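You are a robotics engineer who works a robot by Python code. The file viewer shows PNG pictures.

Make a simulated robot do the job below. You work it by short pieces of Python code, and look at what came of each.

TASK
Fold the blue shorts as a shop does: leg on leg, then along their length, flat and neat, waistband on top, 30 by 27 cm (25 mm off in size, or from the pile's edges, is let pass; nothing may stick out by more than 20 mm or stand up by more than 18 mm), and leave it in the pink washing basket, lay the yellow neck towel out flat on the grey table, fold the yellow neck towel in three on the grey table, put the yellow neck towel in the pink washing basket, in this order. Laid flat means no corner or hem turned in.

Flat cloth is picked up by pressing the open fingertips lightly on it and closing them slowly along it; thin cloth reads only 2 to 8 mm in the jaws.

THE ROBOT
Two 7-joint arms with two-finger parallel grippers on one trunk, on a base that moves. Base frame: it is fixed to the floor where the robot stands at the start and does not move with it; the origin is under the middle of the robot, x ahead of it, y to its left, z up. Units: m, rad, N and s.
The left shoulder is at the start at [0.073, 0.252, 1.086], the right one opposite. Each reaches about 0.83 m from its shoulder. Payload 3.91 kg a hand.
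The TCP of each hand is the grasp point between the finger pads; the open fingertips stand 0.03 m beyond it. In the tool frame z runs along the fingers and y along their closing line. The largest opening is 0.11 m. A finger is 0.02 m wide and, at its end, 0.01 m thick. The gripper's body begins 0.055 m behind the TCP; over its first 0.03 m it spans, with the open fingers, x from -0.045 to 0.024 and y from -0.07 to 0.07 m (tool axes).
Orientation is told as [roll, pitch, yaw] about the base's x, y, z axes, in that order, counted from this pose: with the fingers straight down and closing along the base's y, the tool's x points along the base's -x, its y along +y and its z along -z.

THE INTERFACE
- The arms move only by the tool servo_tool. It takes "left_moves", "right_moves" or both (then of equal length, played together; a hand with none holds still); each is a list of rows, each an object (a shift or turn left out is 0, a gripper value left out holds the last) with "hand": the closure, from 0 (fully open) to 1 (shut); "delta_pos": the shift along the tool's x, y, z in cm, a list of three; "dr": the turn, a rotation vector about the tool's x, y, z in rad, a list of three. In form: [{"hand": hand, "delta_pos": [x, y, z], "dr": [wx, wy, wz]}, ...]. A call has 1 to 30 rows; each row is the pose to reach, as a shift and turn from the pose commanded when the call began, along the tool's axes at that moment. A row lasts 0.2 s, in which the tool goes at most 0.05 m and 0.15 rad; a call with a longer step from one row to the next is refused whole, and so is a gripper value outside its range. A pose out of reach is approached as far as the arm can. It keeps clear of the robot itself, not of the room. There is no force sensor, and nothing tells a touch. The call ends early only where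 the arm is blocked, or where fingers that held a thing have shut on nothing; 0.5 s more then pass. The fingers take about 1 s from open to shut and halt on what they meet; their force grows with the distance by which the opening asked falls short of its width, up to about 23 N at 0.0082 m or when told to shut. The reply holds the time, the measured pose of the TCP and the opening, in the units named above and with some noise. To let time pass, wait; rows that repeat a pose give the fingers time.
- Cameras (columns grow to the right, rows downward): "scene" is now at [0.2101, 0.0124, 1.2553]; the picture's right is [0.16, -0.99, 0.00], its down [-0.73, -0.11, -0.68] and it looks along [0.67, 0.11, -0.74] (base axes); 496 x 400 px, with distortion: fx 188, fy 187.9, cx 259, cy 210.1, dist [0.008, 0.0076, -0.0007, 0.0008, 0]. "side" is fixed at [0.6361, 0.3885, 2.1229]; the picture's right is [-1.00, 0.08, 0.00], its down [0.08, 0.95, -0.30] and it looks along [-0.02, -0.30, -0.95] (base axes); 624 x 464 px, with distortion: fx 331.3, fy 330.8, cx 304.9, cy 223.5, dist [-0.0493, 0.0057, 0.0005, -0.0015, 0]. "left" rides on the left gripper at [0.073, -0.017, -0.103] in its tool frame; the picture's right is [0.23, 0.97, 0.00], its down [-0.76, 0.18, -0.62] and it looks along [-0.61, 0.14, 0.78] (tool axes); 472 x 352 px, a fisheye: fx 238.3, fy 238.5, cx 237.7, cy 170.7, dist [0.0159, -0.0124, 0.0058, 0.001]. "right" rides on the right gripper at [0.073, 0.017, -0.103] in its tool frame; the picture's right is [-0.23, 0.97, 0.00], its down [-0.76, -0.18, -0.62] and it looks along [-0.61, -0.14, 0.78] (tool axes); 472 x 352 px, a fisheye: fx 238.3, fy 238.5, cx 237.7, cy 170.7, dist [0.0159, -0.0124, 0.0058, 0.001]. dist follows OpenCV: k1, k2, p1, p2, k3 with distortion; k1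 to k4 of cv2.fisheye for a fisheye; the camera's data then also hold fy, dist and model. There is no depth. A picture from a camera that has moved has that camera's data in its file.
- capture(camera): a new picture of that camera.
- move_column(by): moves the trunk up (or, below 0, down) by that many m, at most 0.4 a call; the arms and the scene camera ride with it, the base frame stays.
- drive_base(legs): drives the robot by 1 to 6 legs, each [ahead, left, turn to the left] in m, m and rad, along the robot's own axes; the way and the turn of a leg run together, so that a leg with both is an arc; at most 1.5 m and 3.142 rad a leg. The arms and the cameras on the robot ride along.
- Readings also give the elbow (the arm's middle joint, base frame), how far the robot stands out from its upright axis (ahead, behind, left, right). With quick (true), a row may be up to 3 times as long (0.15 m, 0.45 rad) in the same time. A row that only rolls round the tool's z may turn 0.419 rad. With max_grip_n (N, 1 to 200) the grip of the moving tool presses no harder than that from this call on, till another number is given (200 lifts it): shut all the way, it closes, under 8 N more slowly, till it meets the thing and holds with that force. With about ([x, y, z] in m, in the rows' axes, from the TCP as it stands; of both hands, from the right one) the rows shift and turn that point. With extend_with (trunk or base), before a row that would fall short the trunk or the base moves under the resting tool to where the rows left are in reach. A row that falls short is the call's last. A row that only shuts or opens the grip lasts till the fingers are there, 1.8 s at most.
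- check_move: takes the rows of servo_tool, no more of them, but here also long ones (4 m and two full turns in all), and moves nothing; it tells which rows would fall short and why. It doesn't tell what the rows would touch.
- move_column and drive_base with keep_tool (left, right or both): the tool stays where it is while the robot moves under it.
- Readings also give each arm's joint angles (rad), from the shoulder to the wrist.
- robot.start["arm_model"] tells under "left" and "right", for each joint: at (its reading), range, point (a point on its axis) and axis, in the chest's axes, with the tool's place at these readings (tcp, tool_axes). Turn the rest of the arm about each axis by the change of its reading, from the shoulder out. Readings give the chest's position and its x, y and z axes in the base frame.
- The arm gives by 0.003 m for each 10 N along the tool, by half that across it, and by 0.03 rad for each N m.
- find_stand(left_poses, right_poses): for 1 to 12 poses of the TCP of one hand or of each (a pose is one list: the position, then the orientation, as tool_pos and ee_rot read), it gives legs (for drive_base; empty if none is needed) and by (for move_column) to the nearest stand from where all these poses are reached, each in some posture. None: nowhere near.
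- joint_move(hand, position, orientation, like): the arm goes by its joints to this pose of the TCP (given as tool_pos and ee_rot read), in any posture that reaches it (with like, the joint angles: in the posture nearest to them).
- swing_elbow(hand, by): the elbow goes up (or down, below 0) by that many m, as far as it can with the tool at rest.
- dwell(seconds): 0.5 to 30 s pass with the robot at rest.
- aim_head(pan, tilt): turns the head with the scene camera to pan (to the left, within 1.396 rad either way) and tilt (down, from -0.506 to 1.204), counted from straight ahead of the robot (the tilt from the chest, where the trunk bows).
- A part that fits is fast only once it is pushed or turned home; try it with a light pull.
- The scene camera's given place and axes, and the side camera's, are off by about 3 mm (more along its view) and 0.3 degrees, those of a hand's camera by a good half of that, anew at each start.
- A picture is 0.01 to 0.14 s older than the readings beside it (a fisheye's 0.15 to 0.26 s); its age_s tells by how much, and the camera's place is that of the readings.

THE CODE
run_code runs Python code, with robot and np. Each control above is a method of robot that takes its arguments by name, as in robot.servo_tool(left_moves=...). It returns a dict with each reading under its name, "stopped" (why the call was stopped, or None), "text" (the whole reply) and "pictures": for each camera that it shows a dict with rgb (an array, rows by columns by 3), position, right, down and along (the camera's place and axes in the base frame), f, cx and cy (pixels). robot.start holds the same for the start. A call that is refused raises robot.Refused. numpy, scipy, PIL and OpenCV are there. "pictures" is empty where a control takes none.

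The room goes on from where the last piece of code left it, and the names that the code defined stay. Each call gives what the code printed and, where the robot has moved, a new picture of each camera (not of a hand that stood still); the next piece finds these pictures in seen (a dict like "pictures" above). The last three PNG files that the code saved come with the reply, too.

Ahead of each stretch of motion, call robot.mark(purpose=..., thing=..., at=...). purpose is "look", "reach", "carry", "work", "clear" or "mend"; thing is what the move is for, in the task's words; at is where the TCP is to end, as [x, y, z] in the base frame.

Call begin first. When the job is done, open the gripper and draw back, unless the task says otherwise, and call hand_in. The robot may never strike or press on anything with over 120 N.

Request:
begin()

```text
The code runs in /workdir/runs/start0.
clock: 0.0
left_tool_pos: [0.5025, 0.08, 1.069]
left_ee_rot: [-0.005, -0.011, -0.002]
left_grip_width: 0.11
left_joint angles: [2.487, 0.401, -1.567, 1.587, -1.223, 1.707, -1.932]
left_elbow: [0.3679, 0.3539, 1.205]
right_tool_pos: [0.3445, -0.2661, 1.1475]
right_ee_rot: [-0.009, -0.004, -0.002]
right_grip_width: 0.11
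right_joint angles: [0.403, 2.313, 0.71, 2.107, 2.436, -1.555, 0.857]
right_elbow: [0.1277, -0.484, 1.32]
trunk travel left (down, up): [-0.35, 0.164]
robot x, y, heading: [0.0012, 0.0008, -0.002]
stands out: [0.55, 0.31, 0.42, 0.56]
chest position: [0.0561, -0.0, 1.0965]
chest axes: [[0.8597, 0.0, -0.5108], [0.0, 1.0, 0.0], [0.5108, 0.0, 0.8597]]
head pan, tilt: [0.157, 0.826]
at 0 s; pictures: scene, right, left, side
```

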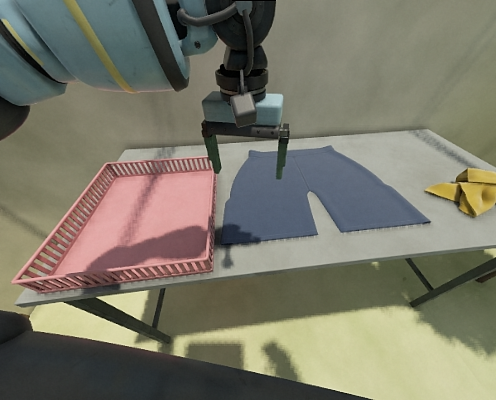

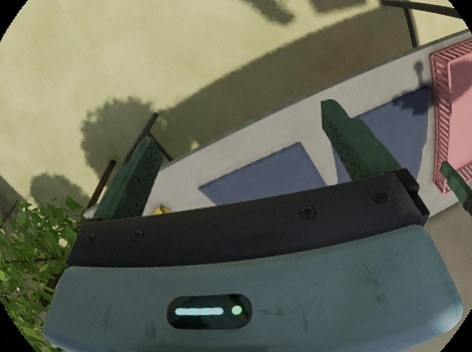

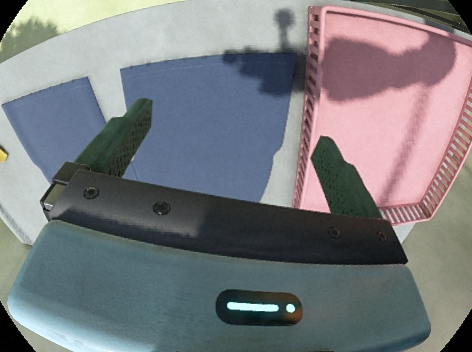

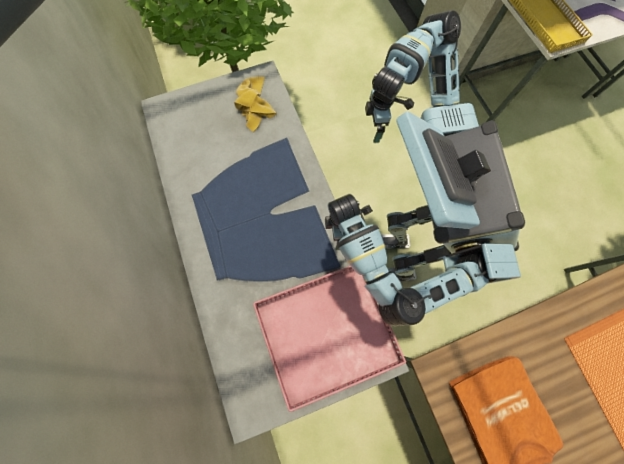

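```python
import numpy as np, cv2
from PIL import Image
s=robot.start
print(s.keys())
for k,v in s.items():
    if k not in('pictures',): print(k, v if k!='text' else '')
for c,p in s['pictures'].items():
    print(c,{k:(v if k!='rgb' else v.shape) for k,v in p.items()})
def big(p,name,sc=3,box=None):
    im=p['rgb']
    if box: im=im[box[1]:box[3],box[0]:box[2]]
    Image.fromarray(cv2.resize(np.ascontiguousarray(im).astype(np.uint8),None,fx=sc,fy=sc,interpolation=cv2.INTER_CUBIC)).save(name)
big(s['pictures']['side'],'a.png',3,(110,30,450,460))
big(s['pictures']['scene'],'b.png',3,(0,80,496,340))
import os; print(os.getcwd(), os.listdir('.'))
```

```text
dict_keys(['stopped', 'text', 'clock', 'left_tool_pos', 'left_ee_rot', 'left_grip_width', 'left_joint angles', 'left_elbow', 'right_tool_pos', 'right_ee_rot', 'right_grip_width', 'right_joint angles', 'right_elbow', 'trunk travel left (down, up)', 'robot x, y, heading', 'stands out', 'chest position', 'chest axes', 'head pan, tilt', 'pictures', 'arm_model'])
stopped None
text 
clock 0.0
left_tool_pos [0.5025, 0.08, 1.069]
left_ee_rot [-0.005, -0.011, -0.002]
left_grip_width 0.11
left_joint angles [2.487, 0.401, -1.567, 1.587, -1.223, 1.707, -1.932]
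left_elbow [0.3679, 0.3539, 1.205]
right_tool_pos [0.3445, -0.2661, 1.1475]
right_ee_rot [-0.009, -0.004, -0.002]
right_grip_width 0.11
right_joint angles [0.403, 2.313, 0.71, 2.107, 2.436, -1.555, 0.857]
right_elbow [0.1277, -0.484, 1.32]
trunk travel left (down, up) [-0.35, 0.164]
robot x, y, heading [0.0012, 0.0008, -0.002]
stands out [0.55, 0.31, 0.42, 0.56]
chest position [0.0561, -0.0, 1.0965]
chest axes [[0.8597, 0.0, -0.5108], [0.0, 1.0, 0.0], [0.5108, 0.0, 0.8597]]
head pan, tilt [0.157, 0.826]
arm_model {'left': {'at': [2.48797, 0.40125, -1.56678, 1.58738, -1.2226, 1.70693, -1.93208], 'range': [[-1.15192, 2.96706], [-0.40143, 2.56563], [-2.56563, 2.56563], [0.03491, 2.51327], [-2.86234, 2.86234], [-2.00713, 2.00713], [-3.00197, 3.00197]], 'point': [[0.02, 0.182, 0.0], [0.02, 0.252, 0.0], [0.0759, 0.291, 0.073], [0.2133, 0.3544, 0.2526], [0.2524, 0.2745, 0.3042], [0.2994, 0.0809, 0.3669], [0.3279, 0.0806, 0.3199]], 'axis': [[0.0, -1.0, 0.0], [-0.7939, 0.0, 0.6081], [-0.5598, -0.3906, -0.7308], [0.7948, -0.0037, -0.6069], [-0.2251, 0.9269, -0.3004], [0.8009, 0.3516, 0.4847], [-0.5192, 0.0044, 0.8547]], 'slides': [False, False, False, False, False, False, False], 'tcp': [0.398, 0.08, 0.2046], 'tool_axes': [[-0.8547, 0.0021, -0.5192], [0.0041, 1.0, -0.0027], [0.5192, -0.0044, -0.8547]]}, 'right': {'at': [0.40282, 2.31221, 0.70948, 2.10661, 2.437, -1.55561, 0.85731], 'range': [[-1.15192, 2.96706], [-0.40143, 2.56563], [-2.56563, 2.56563], [0.03491, 2.51327], [-2.86234, 2.86234], [-2.00713, 2.00713], [-3.00197, 3.00197]], 'point': [[0.02, -0.182, 0.0], [0.02, -0.252, 0.0], [-0.0064, -0.3256, 0.062], [-0.0528, -0.4843, 0.2289], [0.0045, -0.4223, 0.2876], [0.1243, -0.2646, 0.3541], [0.1526, -0.2651, 0.307]], 'axis': [[0.0, -1.0, 0.0], [-0.92, 0.0, -0.3919], [-0.2647, -0.7375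, 0.6213], [-0.8186, 0.5124, 0.2595], [0.5734, 0.7548, 0.3185], [0.6448, -0.6556, 0.3929], [0.5141, -0.0084, -0.8577]], 'slides': [False, False, False, False, False, False, False], 'tcp': [0.222, -0.2662, 0.1912], 'tool_axes': [[-0.8577, 0.0016, -0.5141], [0.0057, 1.0, -0.0063], [0.5141, -0.0084, -0.8577]]}}
scene {'position': array([0.2101, 0.0124, 1.2553]), 'right': array([ 0.1563, -0.9877,  0.    ]), 'down': array([-0.7262, -0.1149, -0.6778]), 'along': array([ 0.6694,  0.1059, -0.7353]), 'f': 188.0, 'cx': 259.0, 'cy': 210.1, 'fy': 187.9, 'dist': array([ 0.008 ,  0.0076, -0.0007,  0.0008,  0.    ]), 'model': 'radial', 'age_s': 0.034, 'rgb': (400, 496, 3)}
right {'position': array([ 0.2719, -0.2492,  1.2503]), 'right': array([ 0.2282,  0.9736, -0.0076]), 'down': array([ 0.7587, -0.1729,  0.6281]), 'along': array([ 0.6102, -0.1491, -0.7781]), 'f': 238.3, 'cx': 237.7, 'cy': 170.7, 'fy': 238.5, 'dist': array([ 0.0159, -0.0124,  0.0058,  0.001 ]), 'model': 'fisheye', 'age_s': 0.168, 'rgb': (352, 472, 3)}
left {'position': array([0.4281, 0.0635, 1.1712]), 'right': array([-0.2256,  0.9742, -0.0069]), 'down': array([0.7553, 0.1795, 0.6304]), 'along': array([ 0.6152,  0.137 , -0.7763]), 'f': 238.3, 'cx': 237.7, 'cy': 170.7, 'fy': 238.5, 'dist': array([ 0.0159, -0.0124,  0.0058,  0.001 ]), 'model': 'fisheye', 'age_s': 0.201, 'rgb': (352, 472, 3)}
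side {'position': array([0.6361, 0.3885, 2.1229]), 'right': array([-0.9969,  0.0789,  0.    ]), 'down': array([ 0.0752,  0.9503, -0.3021]), 'along': array([-0.0238, -0.3012, -0.9533]), 'f': 331.3, 'cx': 304.9, 'cy': 223.5, 'fy': 330.8, 'dist': array([-0.0493,  0.0057,  0.0005, -0.0015,  0.    ]), 'model': 'radial', 'age_s': 0.03, 'rgb': (464, 624, 3)}
/workdir/runs/start0 ['now.json', '.link', '.new', 'a.png', '.mark', '.shown', 'printed.txt', 'pics', 'b.png']
at 0 s; pictures: a.png, b.png
```

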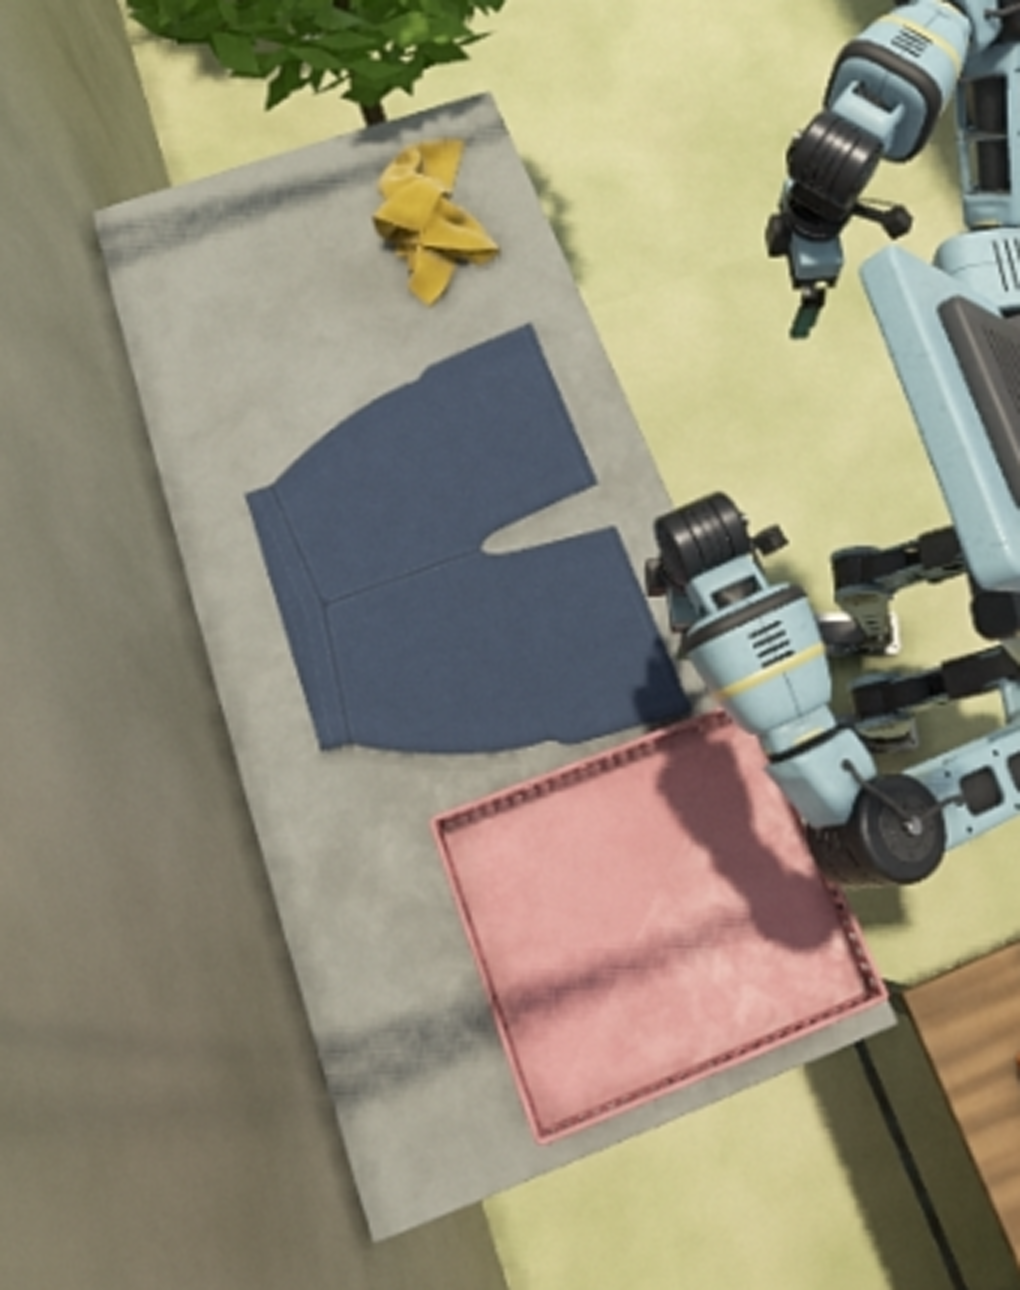

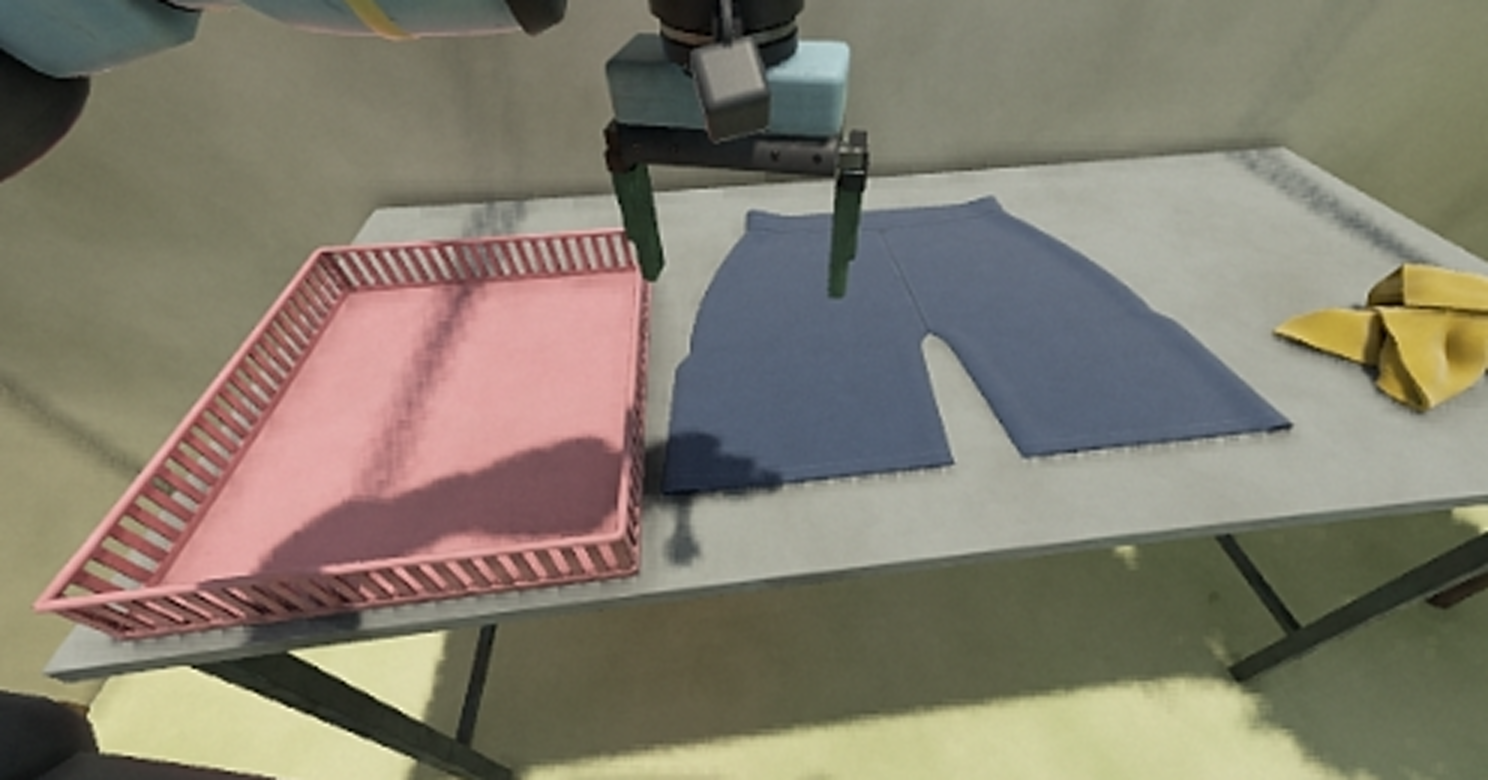

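```python
def K(p): return np.array([[p['f'],0,p['cx']],[0,p['fy'],p['cy']],[0,0,1.]])
def Rm(p): return np.array([p['right'],p['down'],p['along']]).T
def ray(p,uv):
    pts=np.array(uv,float).reshape(-1,1,2)
    if p['model']=='fisheye': n=cv2.fisheye.undistortPoints(pts,K(p),np.array(p['dist'],float))
    else: n=cv2.undistortPointsIter(pts,K(p),np.array(p['dist'],float),None,None,(3,50,1e-9))
    n=n.reshape(-1,2); d=np.c_[n,np.ones(len(n))]@Rm(p).T
    return d/np.linalg.norm(d,axis=1,keepdims=True)
def onz(p,uv,z):
    d=ray(p,uv); o=np.array(p['position']); t=(z-o[2])/d[:,2]
    return o+d*t[:,None]
def proj(p,P):
    c=(np.array(P,float).reshape(-1,3)-p['position'])@Rm(p)
    if p['model']=='fisheye':
        r=np.hypot(c[:,0],c[:,1]); th=np.arctan2(r,c[:,2]); k=p['dist']
        td=th*(1+k[0]*th**2+k[1]*th**4+k[2]*th**6+k[3]*th**8)
        return np.c_[p['f']*td*c[:,0]/np.maximum(r,1e-9)+p['cx'],p['fy']*td*c[:,1]/np.maximum(r,1e-9)+p['cy']]
    uv,_=cv2.projectPoints(c.reshape(-1,1,3),np.zeros(3),np.zeros(3),K(p),np.array(p['dist'],float))
    uv=uv.reshape(-1,2); uv[c[:,2]<0.02]=-1e4
    return uv
def tri(obs):
    A=np.zeros((3,3));b=np.zeros(3)
    for p,uv in obs:
        d=ray(p,[uv])[0];M=np.eye(3)-np.outer(d,d);A+=M;b+=M@p['position']
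    X=np.linalg.solve(A,b)
    return X,[round(float(np.linalg.norm(np.cross(X-p['position'],ray(p,[uv])[0]))),4) for p,uv in obs]
P0=s['pictures']
sd=lambda x,y:((x+.5)/3-.5+110,(y+.5)/3-.5+30)
sc=lambda x,y:((x+.5)/3-.5,(y+.5)/3-.5+80)
pairs={'hemR_out':((531,323),(1293,428)),'hemR_in':((598,484),(1025,457)),'hemL_in':((616,526),(954,463)),'crotch':((481,548),(930,333)),'waistR':((246,494),(995,197)),'waistL':((321,750),(748,211)),'tab_farR':((95,213),(1283,147)),'tab_farL':((373,1242),(376,209)),'tab_nearL':((896,1022),(46,668)),'bask_farL':((541,1143),(320,249)),'bask_nearL':((887,998),(35,606)),'bask_farR':((432,820),(640,230))}
for k,(a,b) in pairs.items():
    X,e=tri([(P0['side'],sd(*a)),(P0['scene'],sc(*b))]); print(k,X.round(4),e)
```

```text
hemR_out [ 0.6536 -0.4478  0.8025] [0.0003, 0.0003]
hemR_in [ 0.5738 -0.1755  0.8016] [0.0008, 0.0008]
hemL_in [ 0.5538 -0.1068  0.8043] [0.0003, 0.0003]
crotch [ 0.7462 -0.0892  0.8021] [0.0007, 0.0007]
waistR [ 1.0779 -0.1952  0.8099] [0.0009, 0.0009]
waistL [0.9691 0.179  0.814 ] [0.0007, 0.0007]
tab_farR [ 1.3411 -0.7122  0.8028] [0.0007, 0.0007]
tab_farL [0.9173 0.7652 0.7926] [0.0002, 0.0002]
tab_nearL [0.2646 0.5729 0.7967] [0.0015, 0.0015]
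bask_farL [0.7094 0.6564 0.8645] [0.0019, 0.0019]
bask_nearL [0.2896 0.5362 0.8651] [0.0007, 0.0007]
bask_farR [0.8181 0.2863 0.8633] [0.0016, 0.0016]
at 0 s; pictures: none, as the robot has not moved
```

```python
ZT=0.80
c=onz(P0['side'],[sd(95,213),sd(373,1242),sd(896,1022),sd(489,93)],ZT);print(c.round(3))
for a,b in[(0,1),(3,2)]:
    d=c[b]-c[a];print(np.arctan2(-d[0],d[1]),np.linalg.norm(d))
TH=0.283
RT=np.array([[np.cos(TH),-np.sin(TH),0],[np.sin(TH),np.cos(TH),0],[0,0,1]])
def T2B(P): return np.array(P,float)@RT.T
def B2T(P): return np.array(P,float)@RT
print(B2T(c).round(3))
def ortho(p,name=None,z=0.803,ur=(0.3,1.2),vr=(-1.15,0.6),res=0.0012,grid=0.05,marks=()):
    us=np.arange(ur[1],ur[0],-res);vs=np.arange(vr[1],vr[0],-res)
    U,V=np.meshgrid(us,vs,indexing='ij')
    P=T2B(np.c_[U.ravel(),V.ravel(),np.full(U.size,z)])
    uv=proj(p,P).reshape(U.shape+(2,)).astype(np.float32)
    im=cv2.remap(np.ascontiguousarray(p['rgb']).astype(np.uint8),uv[...,0],uv[...,1],cv2.INTER_CUBIC)
    raw=im.copy()
    if grid:
        ov=im.copy()
        for u in np.arange(np.ceil(ur[0]/grid)*grid,ur[1],grid):
            y=int(round((ur[1]-u)/res));cv2.line(ov,(0,y),(im.shape[1],y),(255,255,255),1)
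        for v in np.arange(np.ceil(vr[0]/grid)*grid,vr[1],grid):
            x=int(round((vr[1]-v)/res));cv2.line(ov,(x,0),(x,im.shape[0]),(255,255,255),1)
        im=cv2.addWeighted(ov,0.22,im,0.78,0)
        for u in np.arange(np.ceil(ur[0]/grid)*grid,ur[1],grid):
            y=int(round((ur[1]-u)/res));cv2.putText(im,'%.2f'%u,(0,y+4),0,0.4,(255,0,0),1)
        for v in np.arange(np.ceil(vr[0]/grid)*grid,vr[1],grid):
            x=int(round((vr[1]-v)/res));cv2.putText(im,'%.2f'%v,(x-17,12),0,0.36,(255,0,0),1)
    for m in marks:
        cv2.circle(im,(int(round((vr[1]-m[1])/res)),int(round((ur[1]-m[0])/res))),4,(255,0,255),1)
    if name: Image.fromarray(im).save(name)
    return raw
ortho(P0['side'],'a.png');ortho(P0['scene'],'b.png');ortho(P0['left'],'c.png')
for k,(a,b) in pairs.items():
    print(k,B2T(onz(P0['side'],[sd(*a)],0.803))[0].round(3),B2T(onz(P0['scene'],[sc(*b)],0.803))[0].round(3), B2T(tri([(P0['side'],sd(*a)),(P0['scene'],sc(*b))])[0]).round(3))
```

```text
[[ 1.343 -0.715  0.8  ]
 [ 0.916  0.763  0.8  ]
 [ 0.264  0.573  0.8  ]
 [ 0.696 -0.902  0.8  ]]
0.281143362384726 1.539001977137602
0.2851269111528581 1.5366638419066647
[[ 1.089 -1.062  0.8  ]
 [ 1.092  0.477  0.8  ]
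 [ 0.414  0.476  0.8  ]
 [ 0.417 -1.06   0.8  ]]
hemR_out [ 0.502 -0.613  0.803] [ 0.502 -0.611  0.803] [ 0.503 -0.612  0.803]
hemR_in [ 0.502 -0.327  0.803] [ 0.501 -0.329  0.803] [ 0.502 -0.329  0.802]
hemL_in [ 0.502 -0.258  0.803] [ 0.503 -0.257  0.803] [ 0.502 -0.257  0.804]
crotch [ 0.692 -0.294  0.803] [ 0.69  -0.293  0.803] [ 0.692 -0.294  0.802]
waistR [ 0.982 -0.493  0.803] [ 0.992 -0.494  0.803] [ 0.981 -0.488  0.81 ]
waistL [ 0.983 -0.101  0.803] [ 1.    -0.101  0.803] [ 0.981 -0.099  0.814]
tab_farR [ 1.089 -1.059  0.803] [ 1.088 -1.057  0.803] [ 1.089 -1.058  0.803]
tab_farL [1.091 0.477 0.803] [1.074 0.467 0.803] [1.094 0.479 0.793]
tab_nearL [0.414 0.476 0.803] [0.412 0.468 0.803] [0.414 0.476 0.797]
bask_farL [0.871 0.445 0.803] [0.969 0.505 0.803] [0.864 0.432 0.864]
bask_nearL [0.413 0.446 0.803] [0.464 0.51  0.803] [0.428 0.434 0.865]
bask_farR [0.873 0.038 0.803] [0.966 0.063 0.803] [0.865 0.047 0.863]
at 0 s; pictures: a.png, b.png, c.png
```

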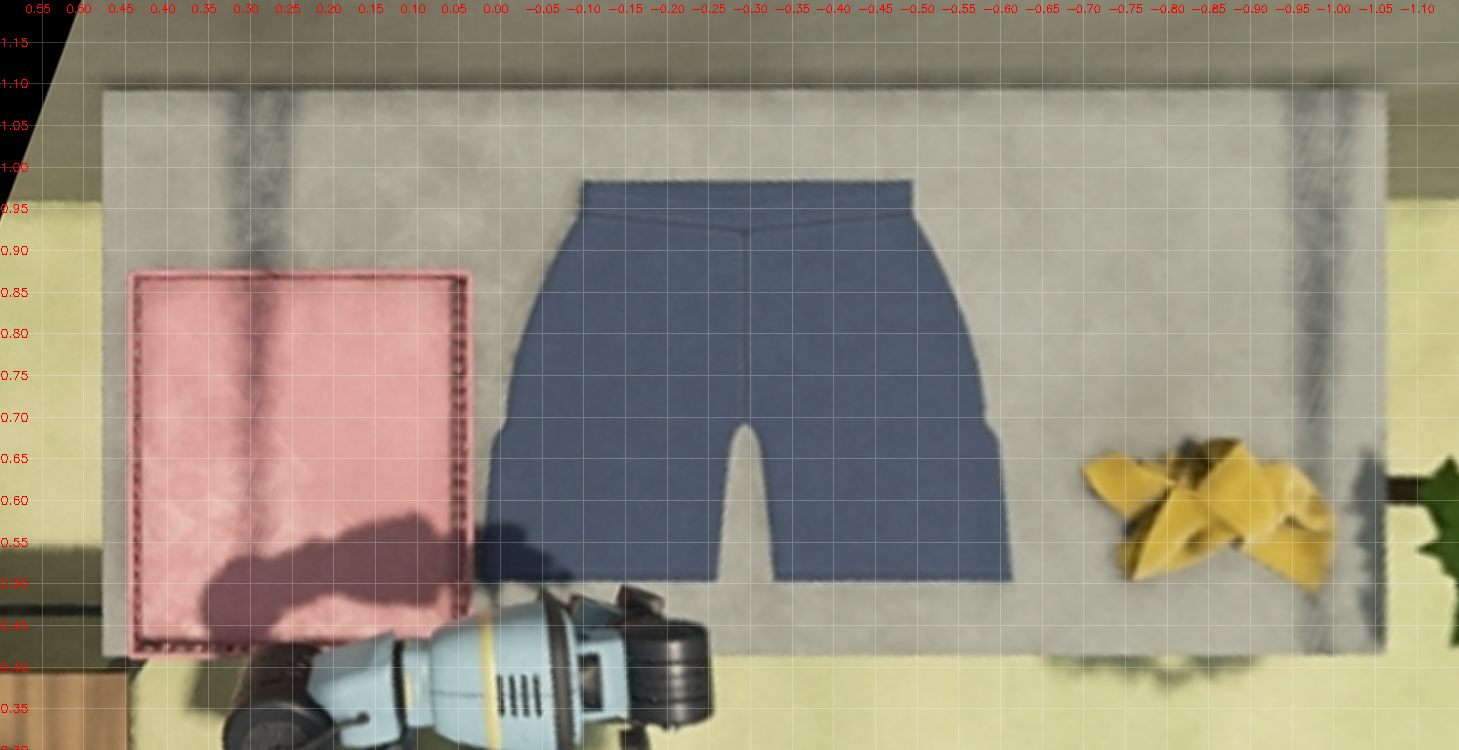

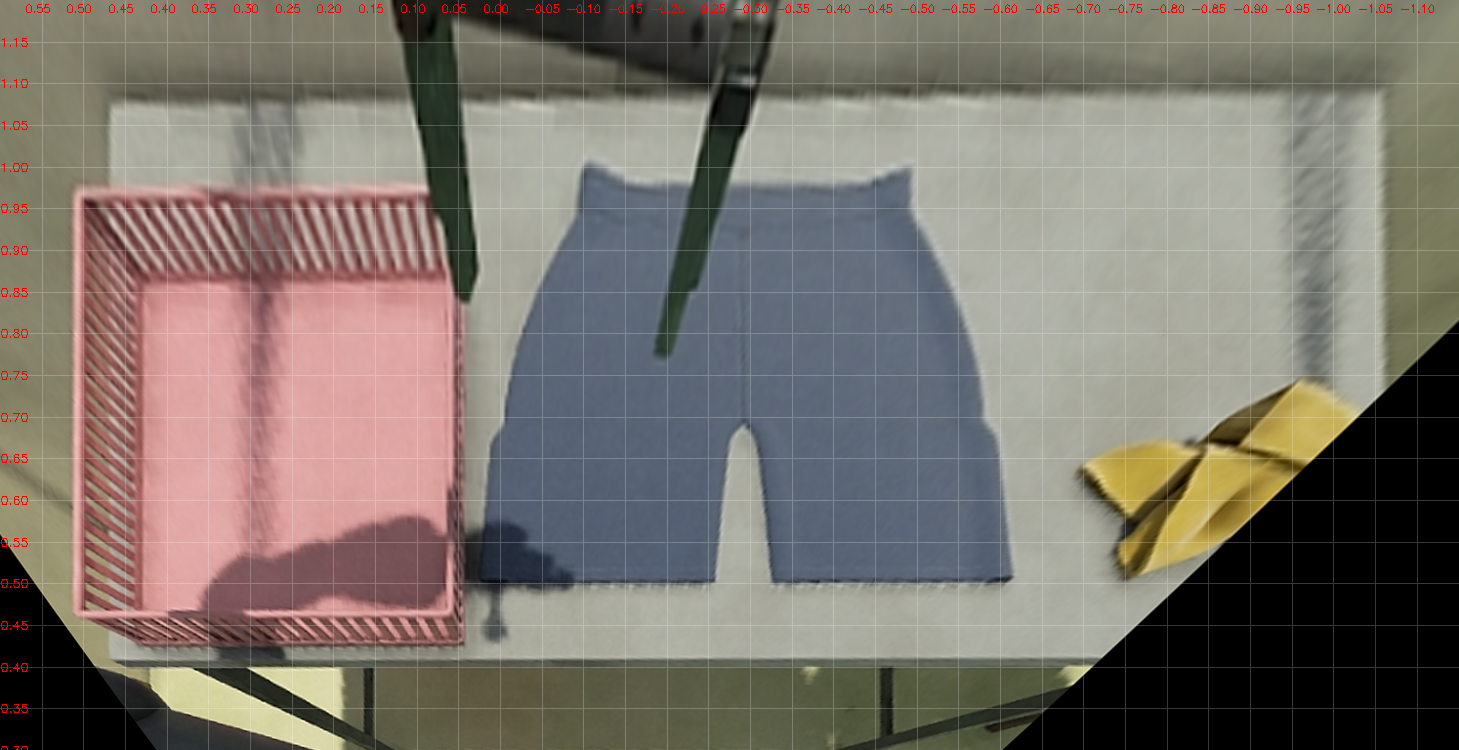

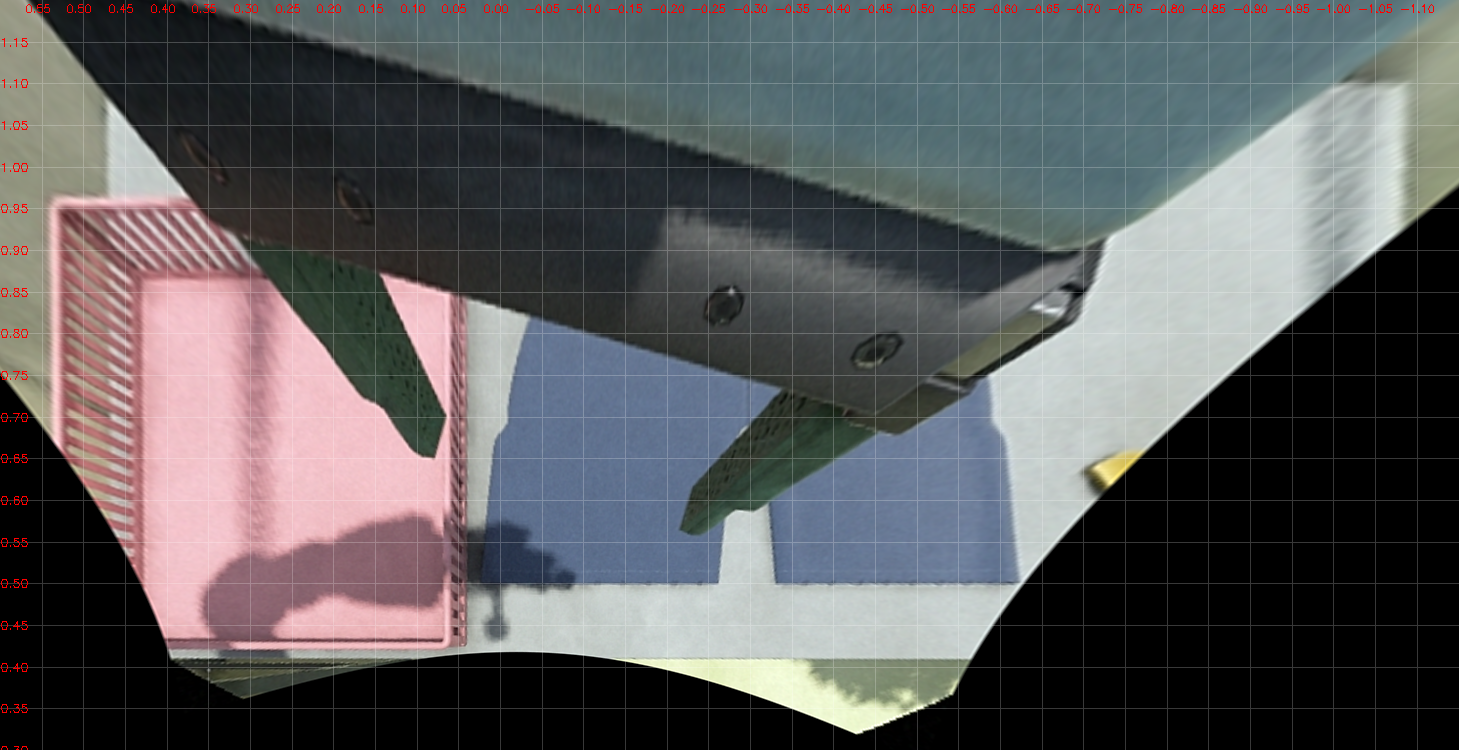

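```python
big(P0['side'],'a.png',4,(300,0,624,400))
from scipy.spatial.transform import Rotation as Rot
R0=np.diag([-1.,1,-1])
def rpy2R(r): return Rot.from_euler('xyz',r).as_matrix()@R0
def R2rpy(R): return Rot.from_matrix(R@R0.T).as_euler('xyz')
def pose(Pt,Rt): return list(map(float,T2B(Pt)))+list(map(float,R2rpy(RT@Rt)))
def ori(yaw=0,lu=0,lv=0):
    # table-frame tool orientation: fingers down, closing along v for yaw 0; fingers lean so that they point to +u by lu and to +v by lv
    z=np.array([np.tan(lu),np.tan(lv),-1.]);z/=np.linalg.norm(z)
    ax=np.cross([0,0,-1.],z);n=np.linalg.norm(ax)
    Rl=Rot.from_rotvec(ax/n*np.arcsin(n)).as_matrix() if n>1e-9 else np.eye(3)
    return Rl@Rot.from_euler('z',yaw).as_matrix()@R0
for lu in (0,0.3,0.6):
    r=robot.find_stand(left_poses=[pose([0.96,-0.47,0.83],ori(0,lu)),pose([0.96,-0.11,0.83],ori(0,lu))])
    print(lu,{k:v for k,v in r.items() if k!='pictures'})
```

```text
0 {'stopped': None, 'text': 'legs: [[0.525, -0.375, 0.0]]\nby: 0.1', 'legs': [[0.525, -0.375, 0.0]], 'by': 0.1}
0.3 {'stopped': None, 'text': 'legs: [[0.375, -0.3, 0.0], [0.0, 0.0, -0.262]]\nby: 0.0', 'legs': [[0.375, -0.3, 0.0], [0.0, 0.0, -0.262]], 'by': 0.0}
0.6 {'stopped': None, 'text': 'legs: [[0.375, -0.3, 0.0]]\nby: -0.1', 'legs': [[0.375, -0.3, 0.0]], 'by': -0.1}
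at 0 s; pictures: scene, side, a.png
```

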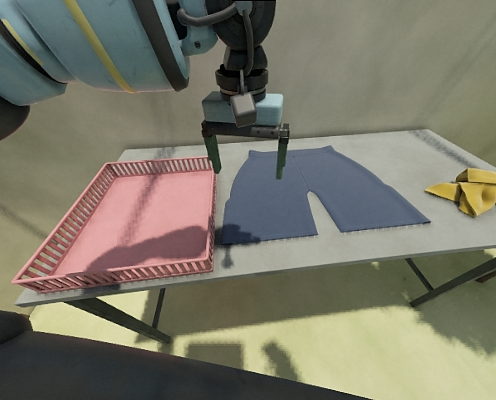

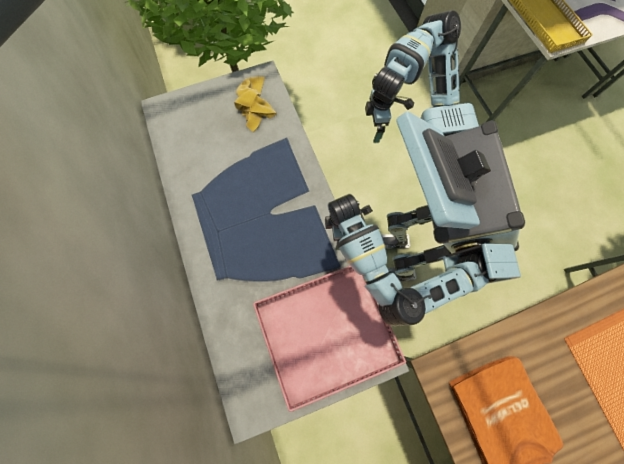

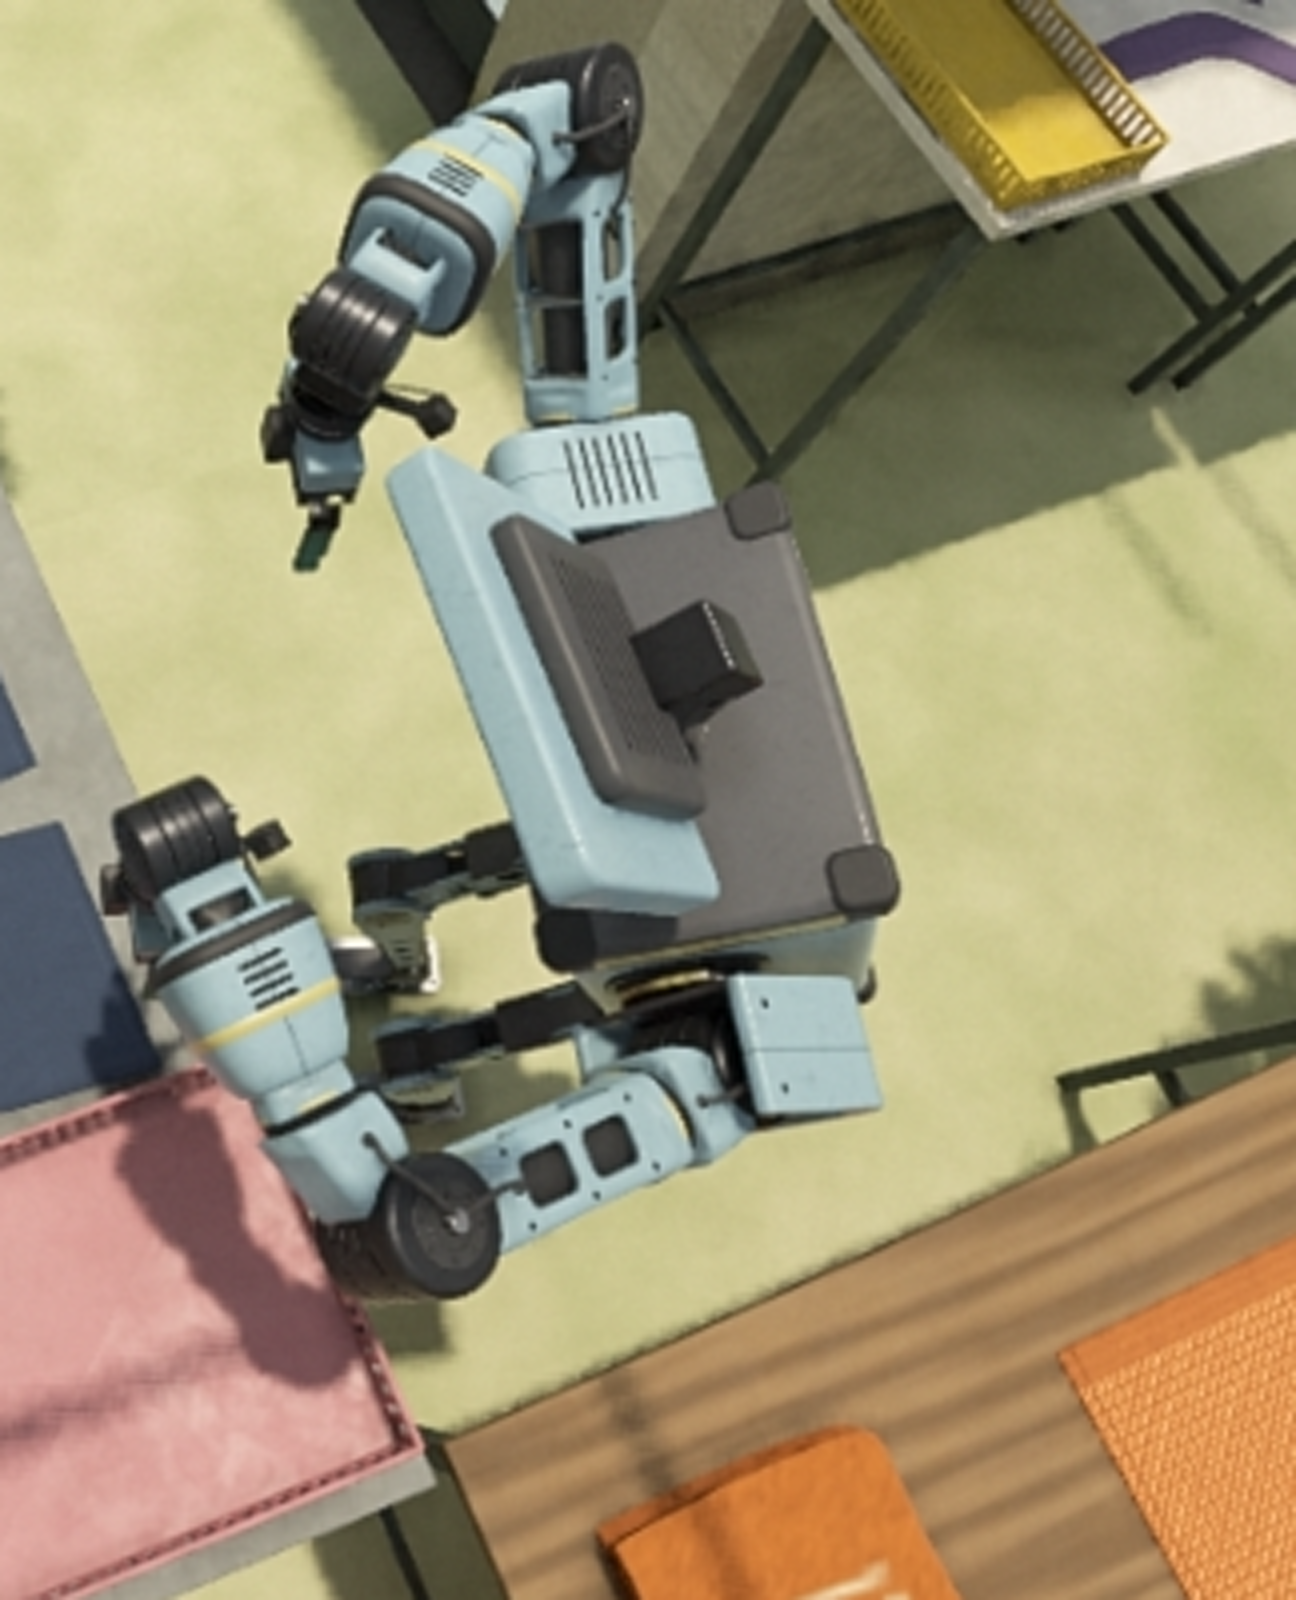

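```python
f4=lambda x,y:((x+.5)/4-.5+300,(y+.5)/4-.5)
p=P0['side'];C0=np.array(s['chest position']);CA=np.array(s['chest axes'])
def onplane(p,uv,o,n):
    d=ray(p,[uv])[0];t=((o-p['position'])@n)/(d@n);return p['position']+d*t
for h in(0.06,0.08,0.1,0.12):
    print(h,[((onplane(p,f4(*q),C0+h*CA[2],CA[2])-C0)@CA.T).round(3) for q in[(785,480),(900,905),(540,965)]])
for z in(0.3,0.35,0.4,0.45,0.5):
    print(z,onz(p,[f4(350,880),f4(377,1050)],z).round(3).tolist())
print('feet',onz(p,[f4(330,960),f4(440,965)],0.02).round(3))
print('back bottom corner',[((onplane(p,f4(875,990),np.array([0,y,0]),np.array([0,1,0]))-C0)@CA.T).round(3) for y in(0.17,0.18)])
for z in(0.7,0.75,0.8,0.9): print('wood',z,B2T(onz(p,[f4(445,1440),f4(1290,1065)],z)).round(3).tolist())
for z in(0.7,0.8,0.9): print('white',z,B2T(onz(p,[f4(995,235),f4(810,10)],z)).round(3).tolist())
print('pillar',B2T(onz(p,[f4(640,320),f4(960,215),f4(470,130)],0)).round(3).tolist())
print('legs',B2T(onz(P0['scene'],[(170,343),(411,304),(154,327)],0)).round(3))
ortho(p,'a.png',z=0.0,ur=(-1.0,1.3),vr=(-1.8,0.9),res=0.0025,grid=0.2)
ortho(p,'b.png',z=0.8,ur=(-1.0,1.3),vr=(-1.8,0.9),res=0.0025,grid=0.2)
```

```text
0.06 [array([-0.142, -0.202,  0.06 ]), array([-0.134,  0.16 ,  0.06 ]), array([0.123, 0.153, 0.06 ])]
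0.08 [array([-0.14 , -0.191,  0.08 ]), array([-0.133,  0.164,  0.08 ]), array([0.121, 0.157, 0.08 ])]
0.1 [array([-0.138, -0.181,  0.1  ]), array([-0.131,  0.168,  0.1  ]), array([0.118, 0.162, 0.1  ])]
0.12 [array([-0.136, -0.17 ,  0.12 ]), array([-0.129,  0.172,  0.12 ]), array([0.115, 0.166, 0.12 ])]
0.3 [[0.112, -0.173, 0.3], [0.112, 0.078, 0.3]]
0.35 [[0.126, -0.158, 0.35], [0.127, 0.086, 0.35]]
0.4 [[0.141, -0.143, 0.4], [0.141, 0.095, 0.4]]
0.45 [[0.155, -0.127, 0.45], [0.155, 0.104, 0.45]]
0.5 [[0.169, -0.112, 0.5], [0.17, 0.112, 0.5]]
feet [[ 0.086 -0.125  0.02 ]
 [-0.095 -0.102  0.02 ]]
back bottom corner [array([-0.127,  0.17 , -0.259]), array([-0.122,  0.18 , -0.193])]
wood 0.7 [[0.363, 0.465, 0.7], [-0.718, 0.472, 0.7]]
wood 0.75 [[0.376, 0.455, 0.75], [-0.667, 0.463, 0.75]]
wood 0.8 [[0.388, 0.446, 0.8], [-0.617, 0.453, 0.8]]
wood 0.9 [[0.413, 0.427, 0.9], [-0.516, 0.434, 0.9]]
white 0.7 [[-1.07, -0.654, 0.7], [-1.054, -1.118, 0.7]]
white 0.8 [[-0.944, -0.594, 0.8], [-0.929, -1.025, 0.8]]
white 0.9 [[-0.818, -0.535, 0.9], [-0.804, -0.933, 0.9]]
pillar [[-1.106, -1.126, 0.0], [-1.908, -1.142, 0.0], [-1.014, -1.691, 0.0]]
legs [[ 0.432  0.416  0.   ]
 [ 0.454 -1.021  0.   ]
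 [ 0.522  0.521  0.   ]]
at 0 s; pictures: a.png, b.png
```

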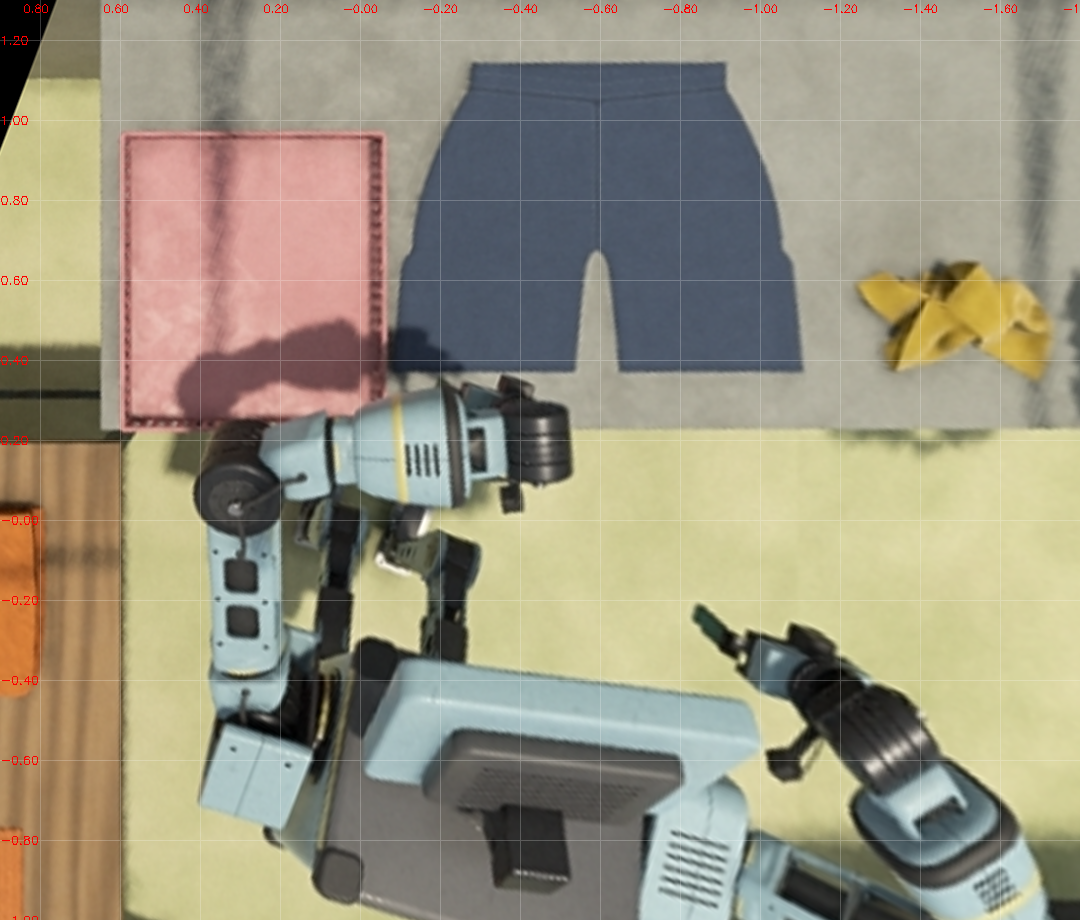

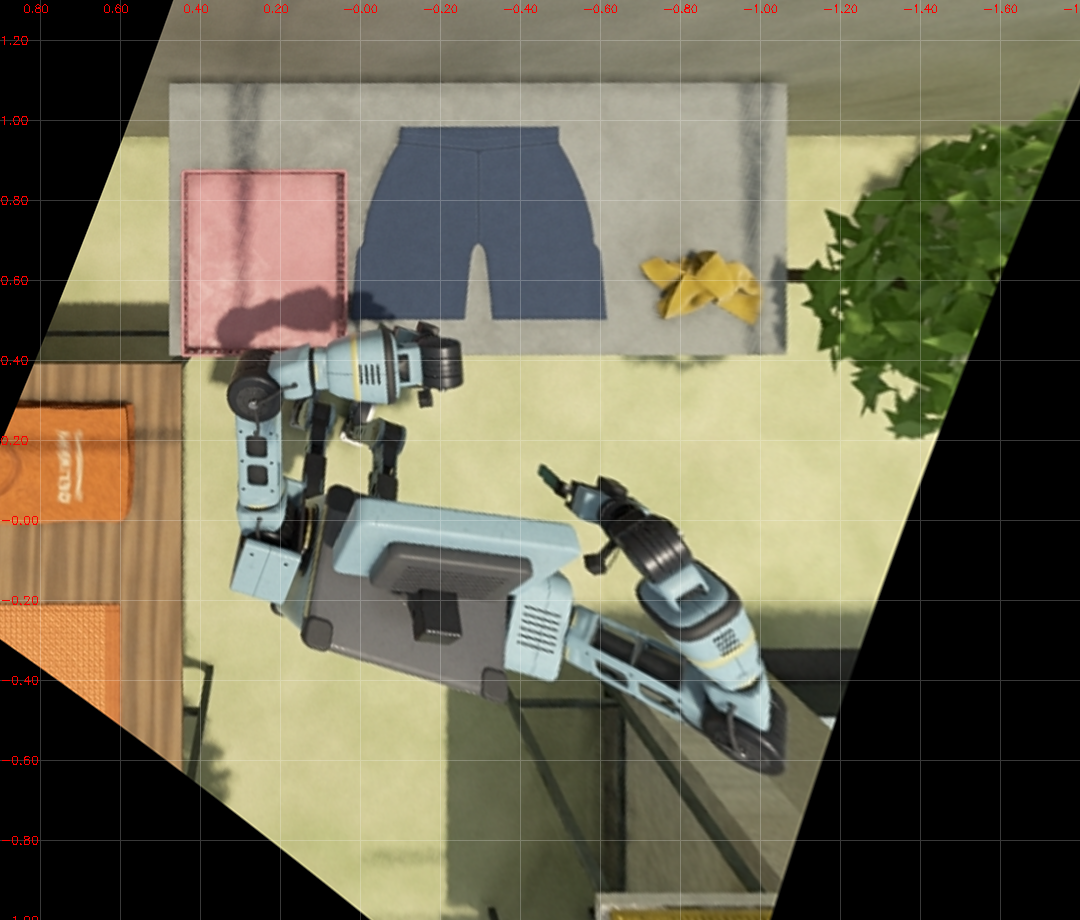

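```python
for z in(0.6,0.8,1.0,1.2):
    print(z,'side',B2T(onz(P0['side'],[(200,64),(285,35),(290,10),(160,42)],z))[:,:2].round(2).tolist(),'right',B2T(onz(P0['right'],[(82,205),(20,205),(60,250),(45,290)],z))[:,:2].round(2).tolist())
HANDS=('left','right')
class St: pass
S=St()
def upd(r):
    S.r=r
    for h in HANDS:
        if h+'_tool_pos' in r:
            S.__dict__[h]=(B2T(r[h+'_tool_pos']),RT.T@rpy2R(r[h+'_ee_rot']))
    if 'robot x, y, heading' in r:
        x,y,a=r['robot x, y, heading'];q=B2T([x,y,0]);S.base=np.array([q[0],q[1],a-TH])
upd(s);print(S.base,S.left[0],S.right[0])
def Rz(a): return Rot.from_euler('z',a).as_matrix()
def restand(P,R,frm,to):
    Q=Rz(to[2]-frm[2]);return Q@(np.array(P)-[frm[0],frm[1],0])+[to[0],to[1],0],Q@R
def row(c,P,R,g=None):
    d={'delta_pos':(100*c[1].T@(np.array(P)-c[0])).round(3).tolist(),'dr':Rot.from_matrix(c[1].T@R).as_rotvec().round(5).tolist()}
    if g is not None:d['hand']=float(g)
    return d
def chk(stand,L=None,Rr=None):
    kw={}
    for h,w in(('left',L),('right',Rr)):
        if w: kw[h+'_moves']=[row(S.__dict__[h],*restand(P,R,stand,S.base)) for P,R in w]
    return robot.check_move(**kw)['text']
D=np.radians
for st in([0.2,-0.8,D(45)],[0.24,-0.8,D(45)],[0.22,-0.72,D(35)],[0.22,-0.65,D(30)]):
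    L=[([0.53,-0.6,0.92],ori(0.09)),([0.53,-0.6,0.83],ori(0.09)),([0.53,-0.53,0.99],ori(0.09))]
    Rr=[([0.93,-0.48,0.92],ori(0,0.5)),([0.945,-0.48,0.826],ori(0,0.5)),([0.945,-0.43,0.93],ori(0,0.5))]
    print(st,chk(st,L,Rr),'\n')
```

```text
0.6 side [[0.77, -1.38], [0.24, -1.41], [0.14, -1.59], [0.96, -1.64]] right [[0.47, -1.34], [0.24, -1.85], [0.66, -2.02], [1.15, -3.64]]
0.8 side [[0.77, -1.17], [0.3, -1.2], [0.22, -1.36], [0.92, -1.39]] right [[0.38, -1.02], [0.23, -1.38], [0.52, -1.49], [0.85, -2.62]]
1.0 side [[0.76, -0.97], [0.36, -0.99], [0.29, -1.12], [0.89, -1.15]] right [[0.3, -0.71], [0.21, -0.91], [0.37, -0.97], [0.56, -1.59]]
1.2 side [[0.75, -0.76], [0.43, -0.78], [0.37, -0.89], [0.86, -0.91]] right [[0.21, -0.39], [0.2, -0.43], [0.23, -0.45], [0.27, -0.57]]
[ 0.00137566  0.00043309 -0.285     ] [ 0.50485058 -0.06349911  1.069     ] [ 0.25649138 -0.35171243  1.1475    ]
[0.2, -0.8, np.float64(0.7853981633974483)] right hand would fall short: row 1, 2, 3 (row 1: joint 2 at its end (1 is at the shoulder); short by 0.073 m and 0.14 rad; the last pose is in reach with the trunk moved by -0.15 m; with extend_with the robot looks for a place from which the rows are in reach) 

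[0.24, -0.8, np.float64(0.7853981633974483)] right hand would fall short: row 1, 2, 3 (row 1: joint 2 at its end (1 is at the shoulder); short by 0.061 m and 0.122 rad; another posture of the arm reaches the last pose; with extend_with the robot looks for a place from which the rows are in reach) 

[0.22, -0.72, np.float64(0.6108652381980153)] right hand would fall short: row 1, 2, 3 (row 1: joint 2 at its end (1 is at the shoulder); short by 0.095 m and 0.175 rad; another posture of the arm reaches the last pose; with extend_with the robot looks for a place from which the rows are in reach) 

[0.22, -0.65, np.float64(0.5235987755982988)] right hand would fall short: row 1, 2, 3 (row 1: joint 2 at its end (1 is at the shoulder); short by 0.07 m and 0.122 rad; another posture of the arm reaches the last pose; with extend_with the robot looks for a place from which the rows are in reach)
at 0 s; pictures: scene, side
```

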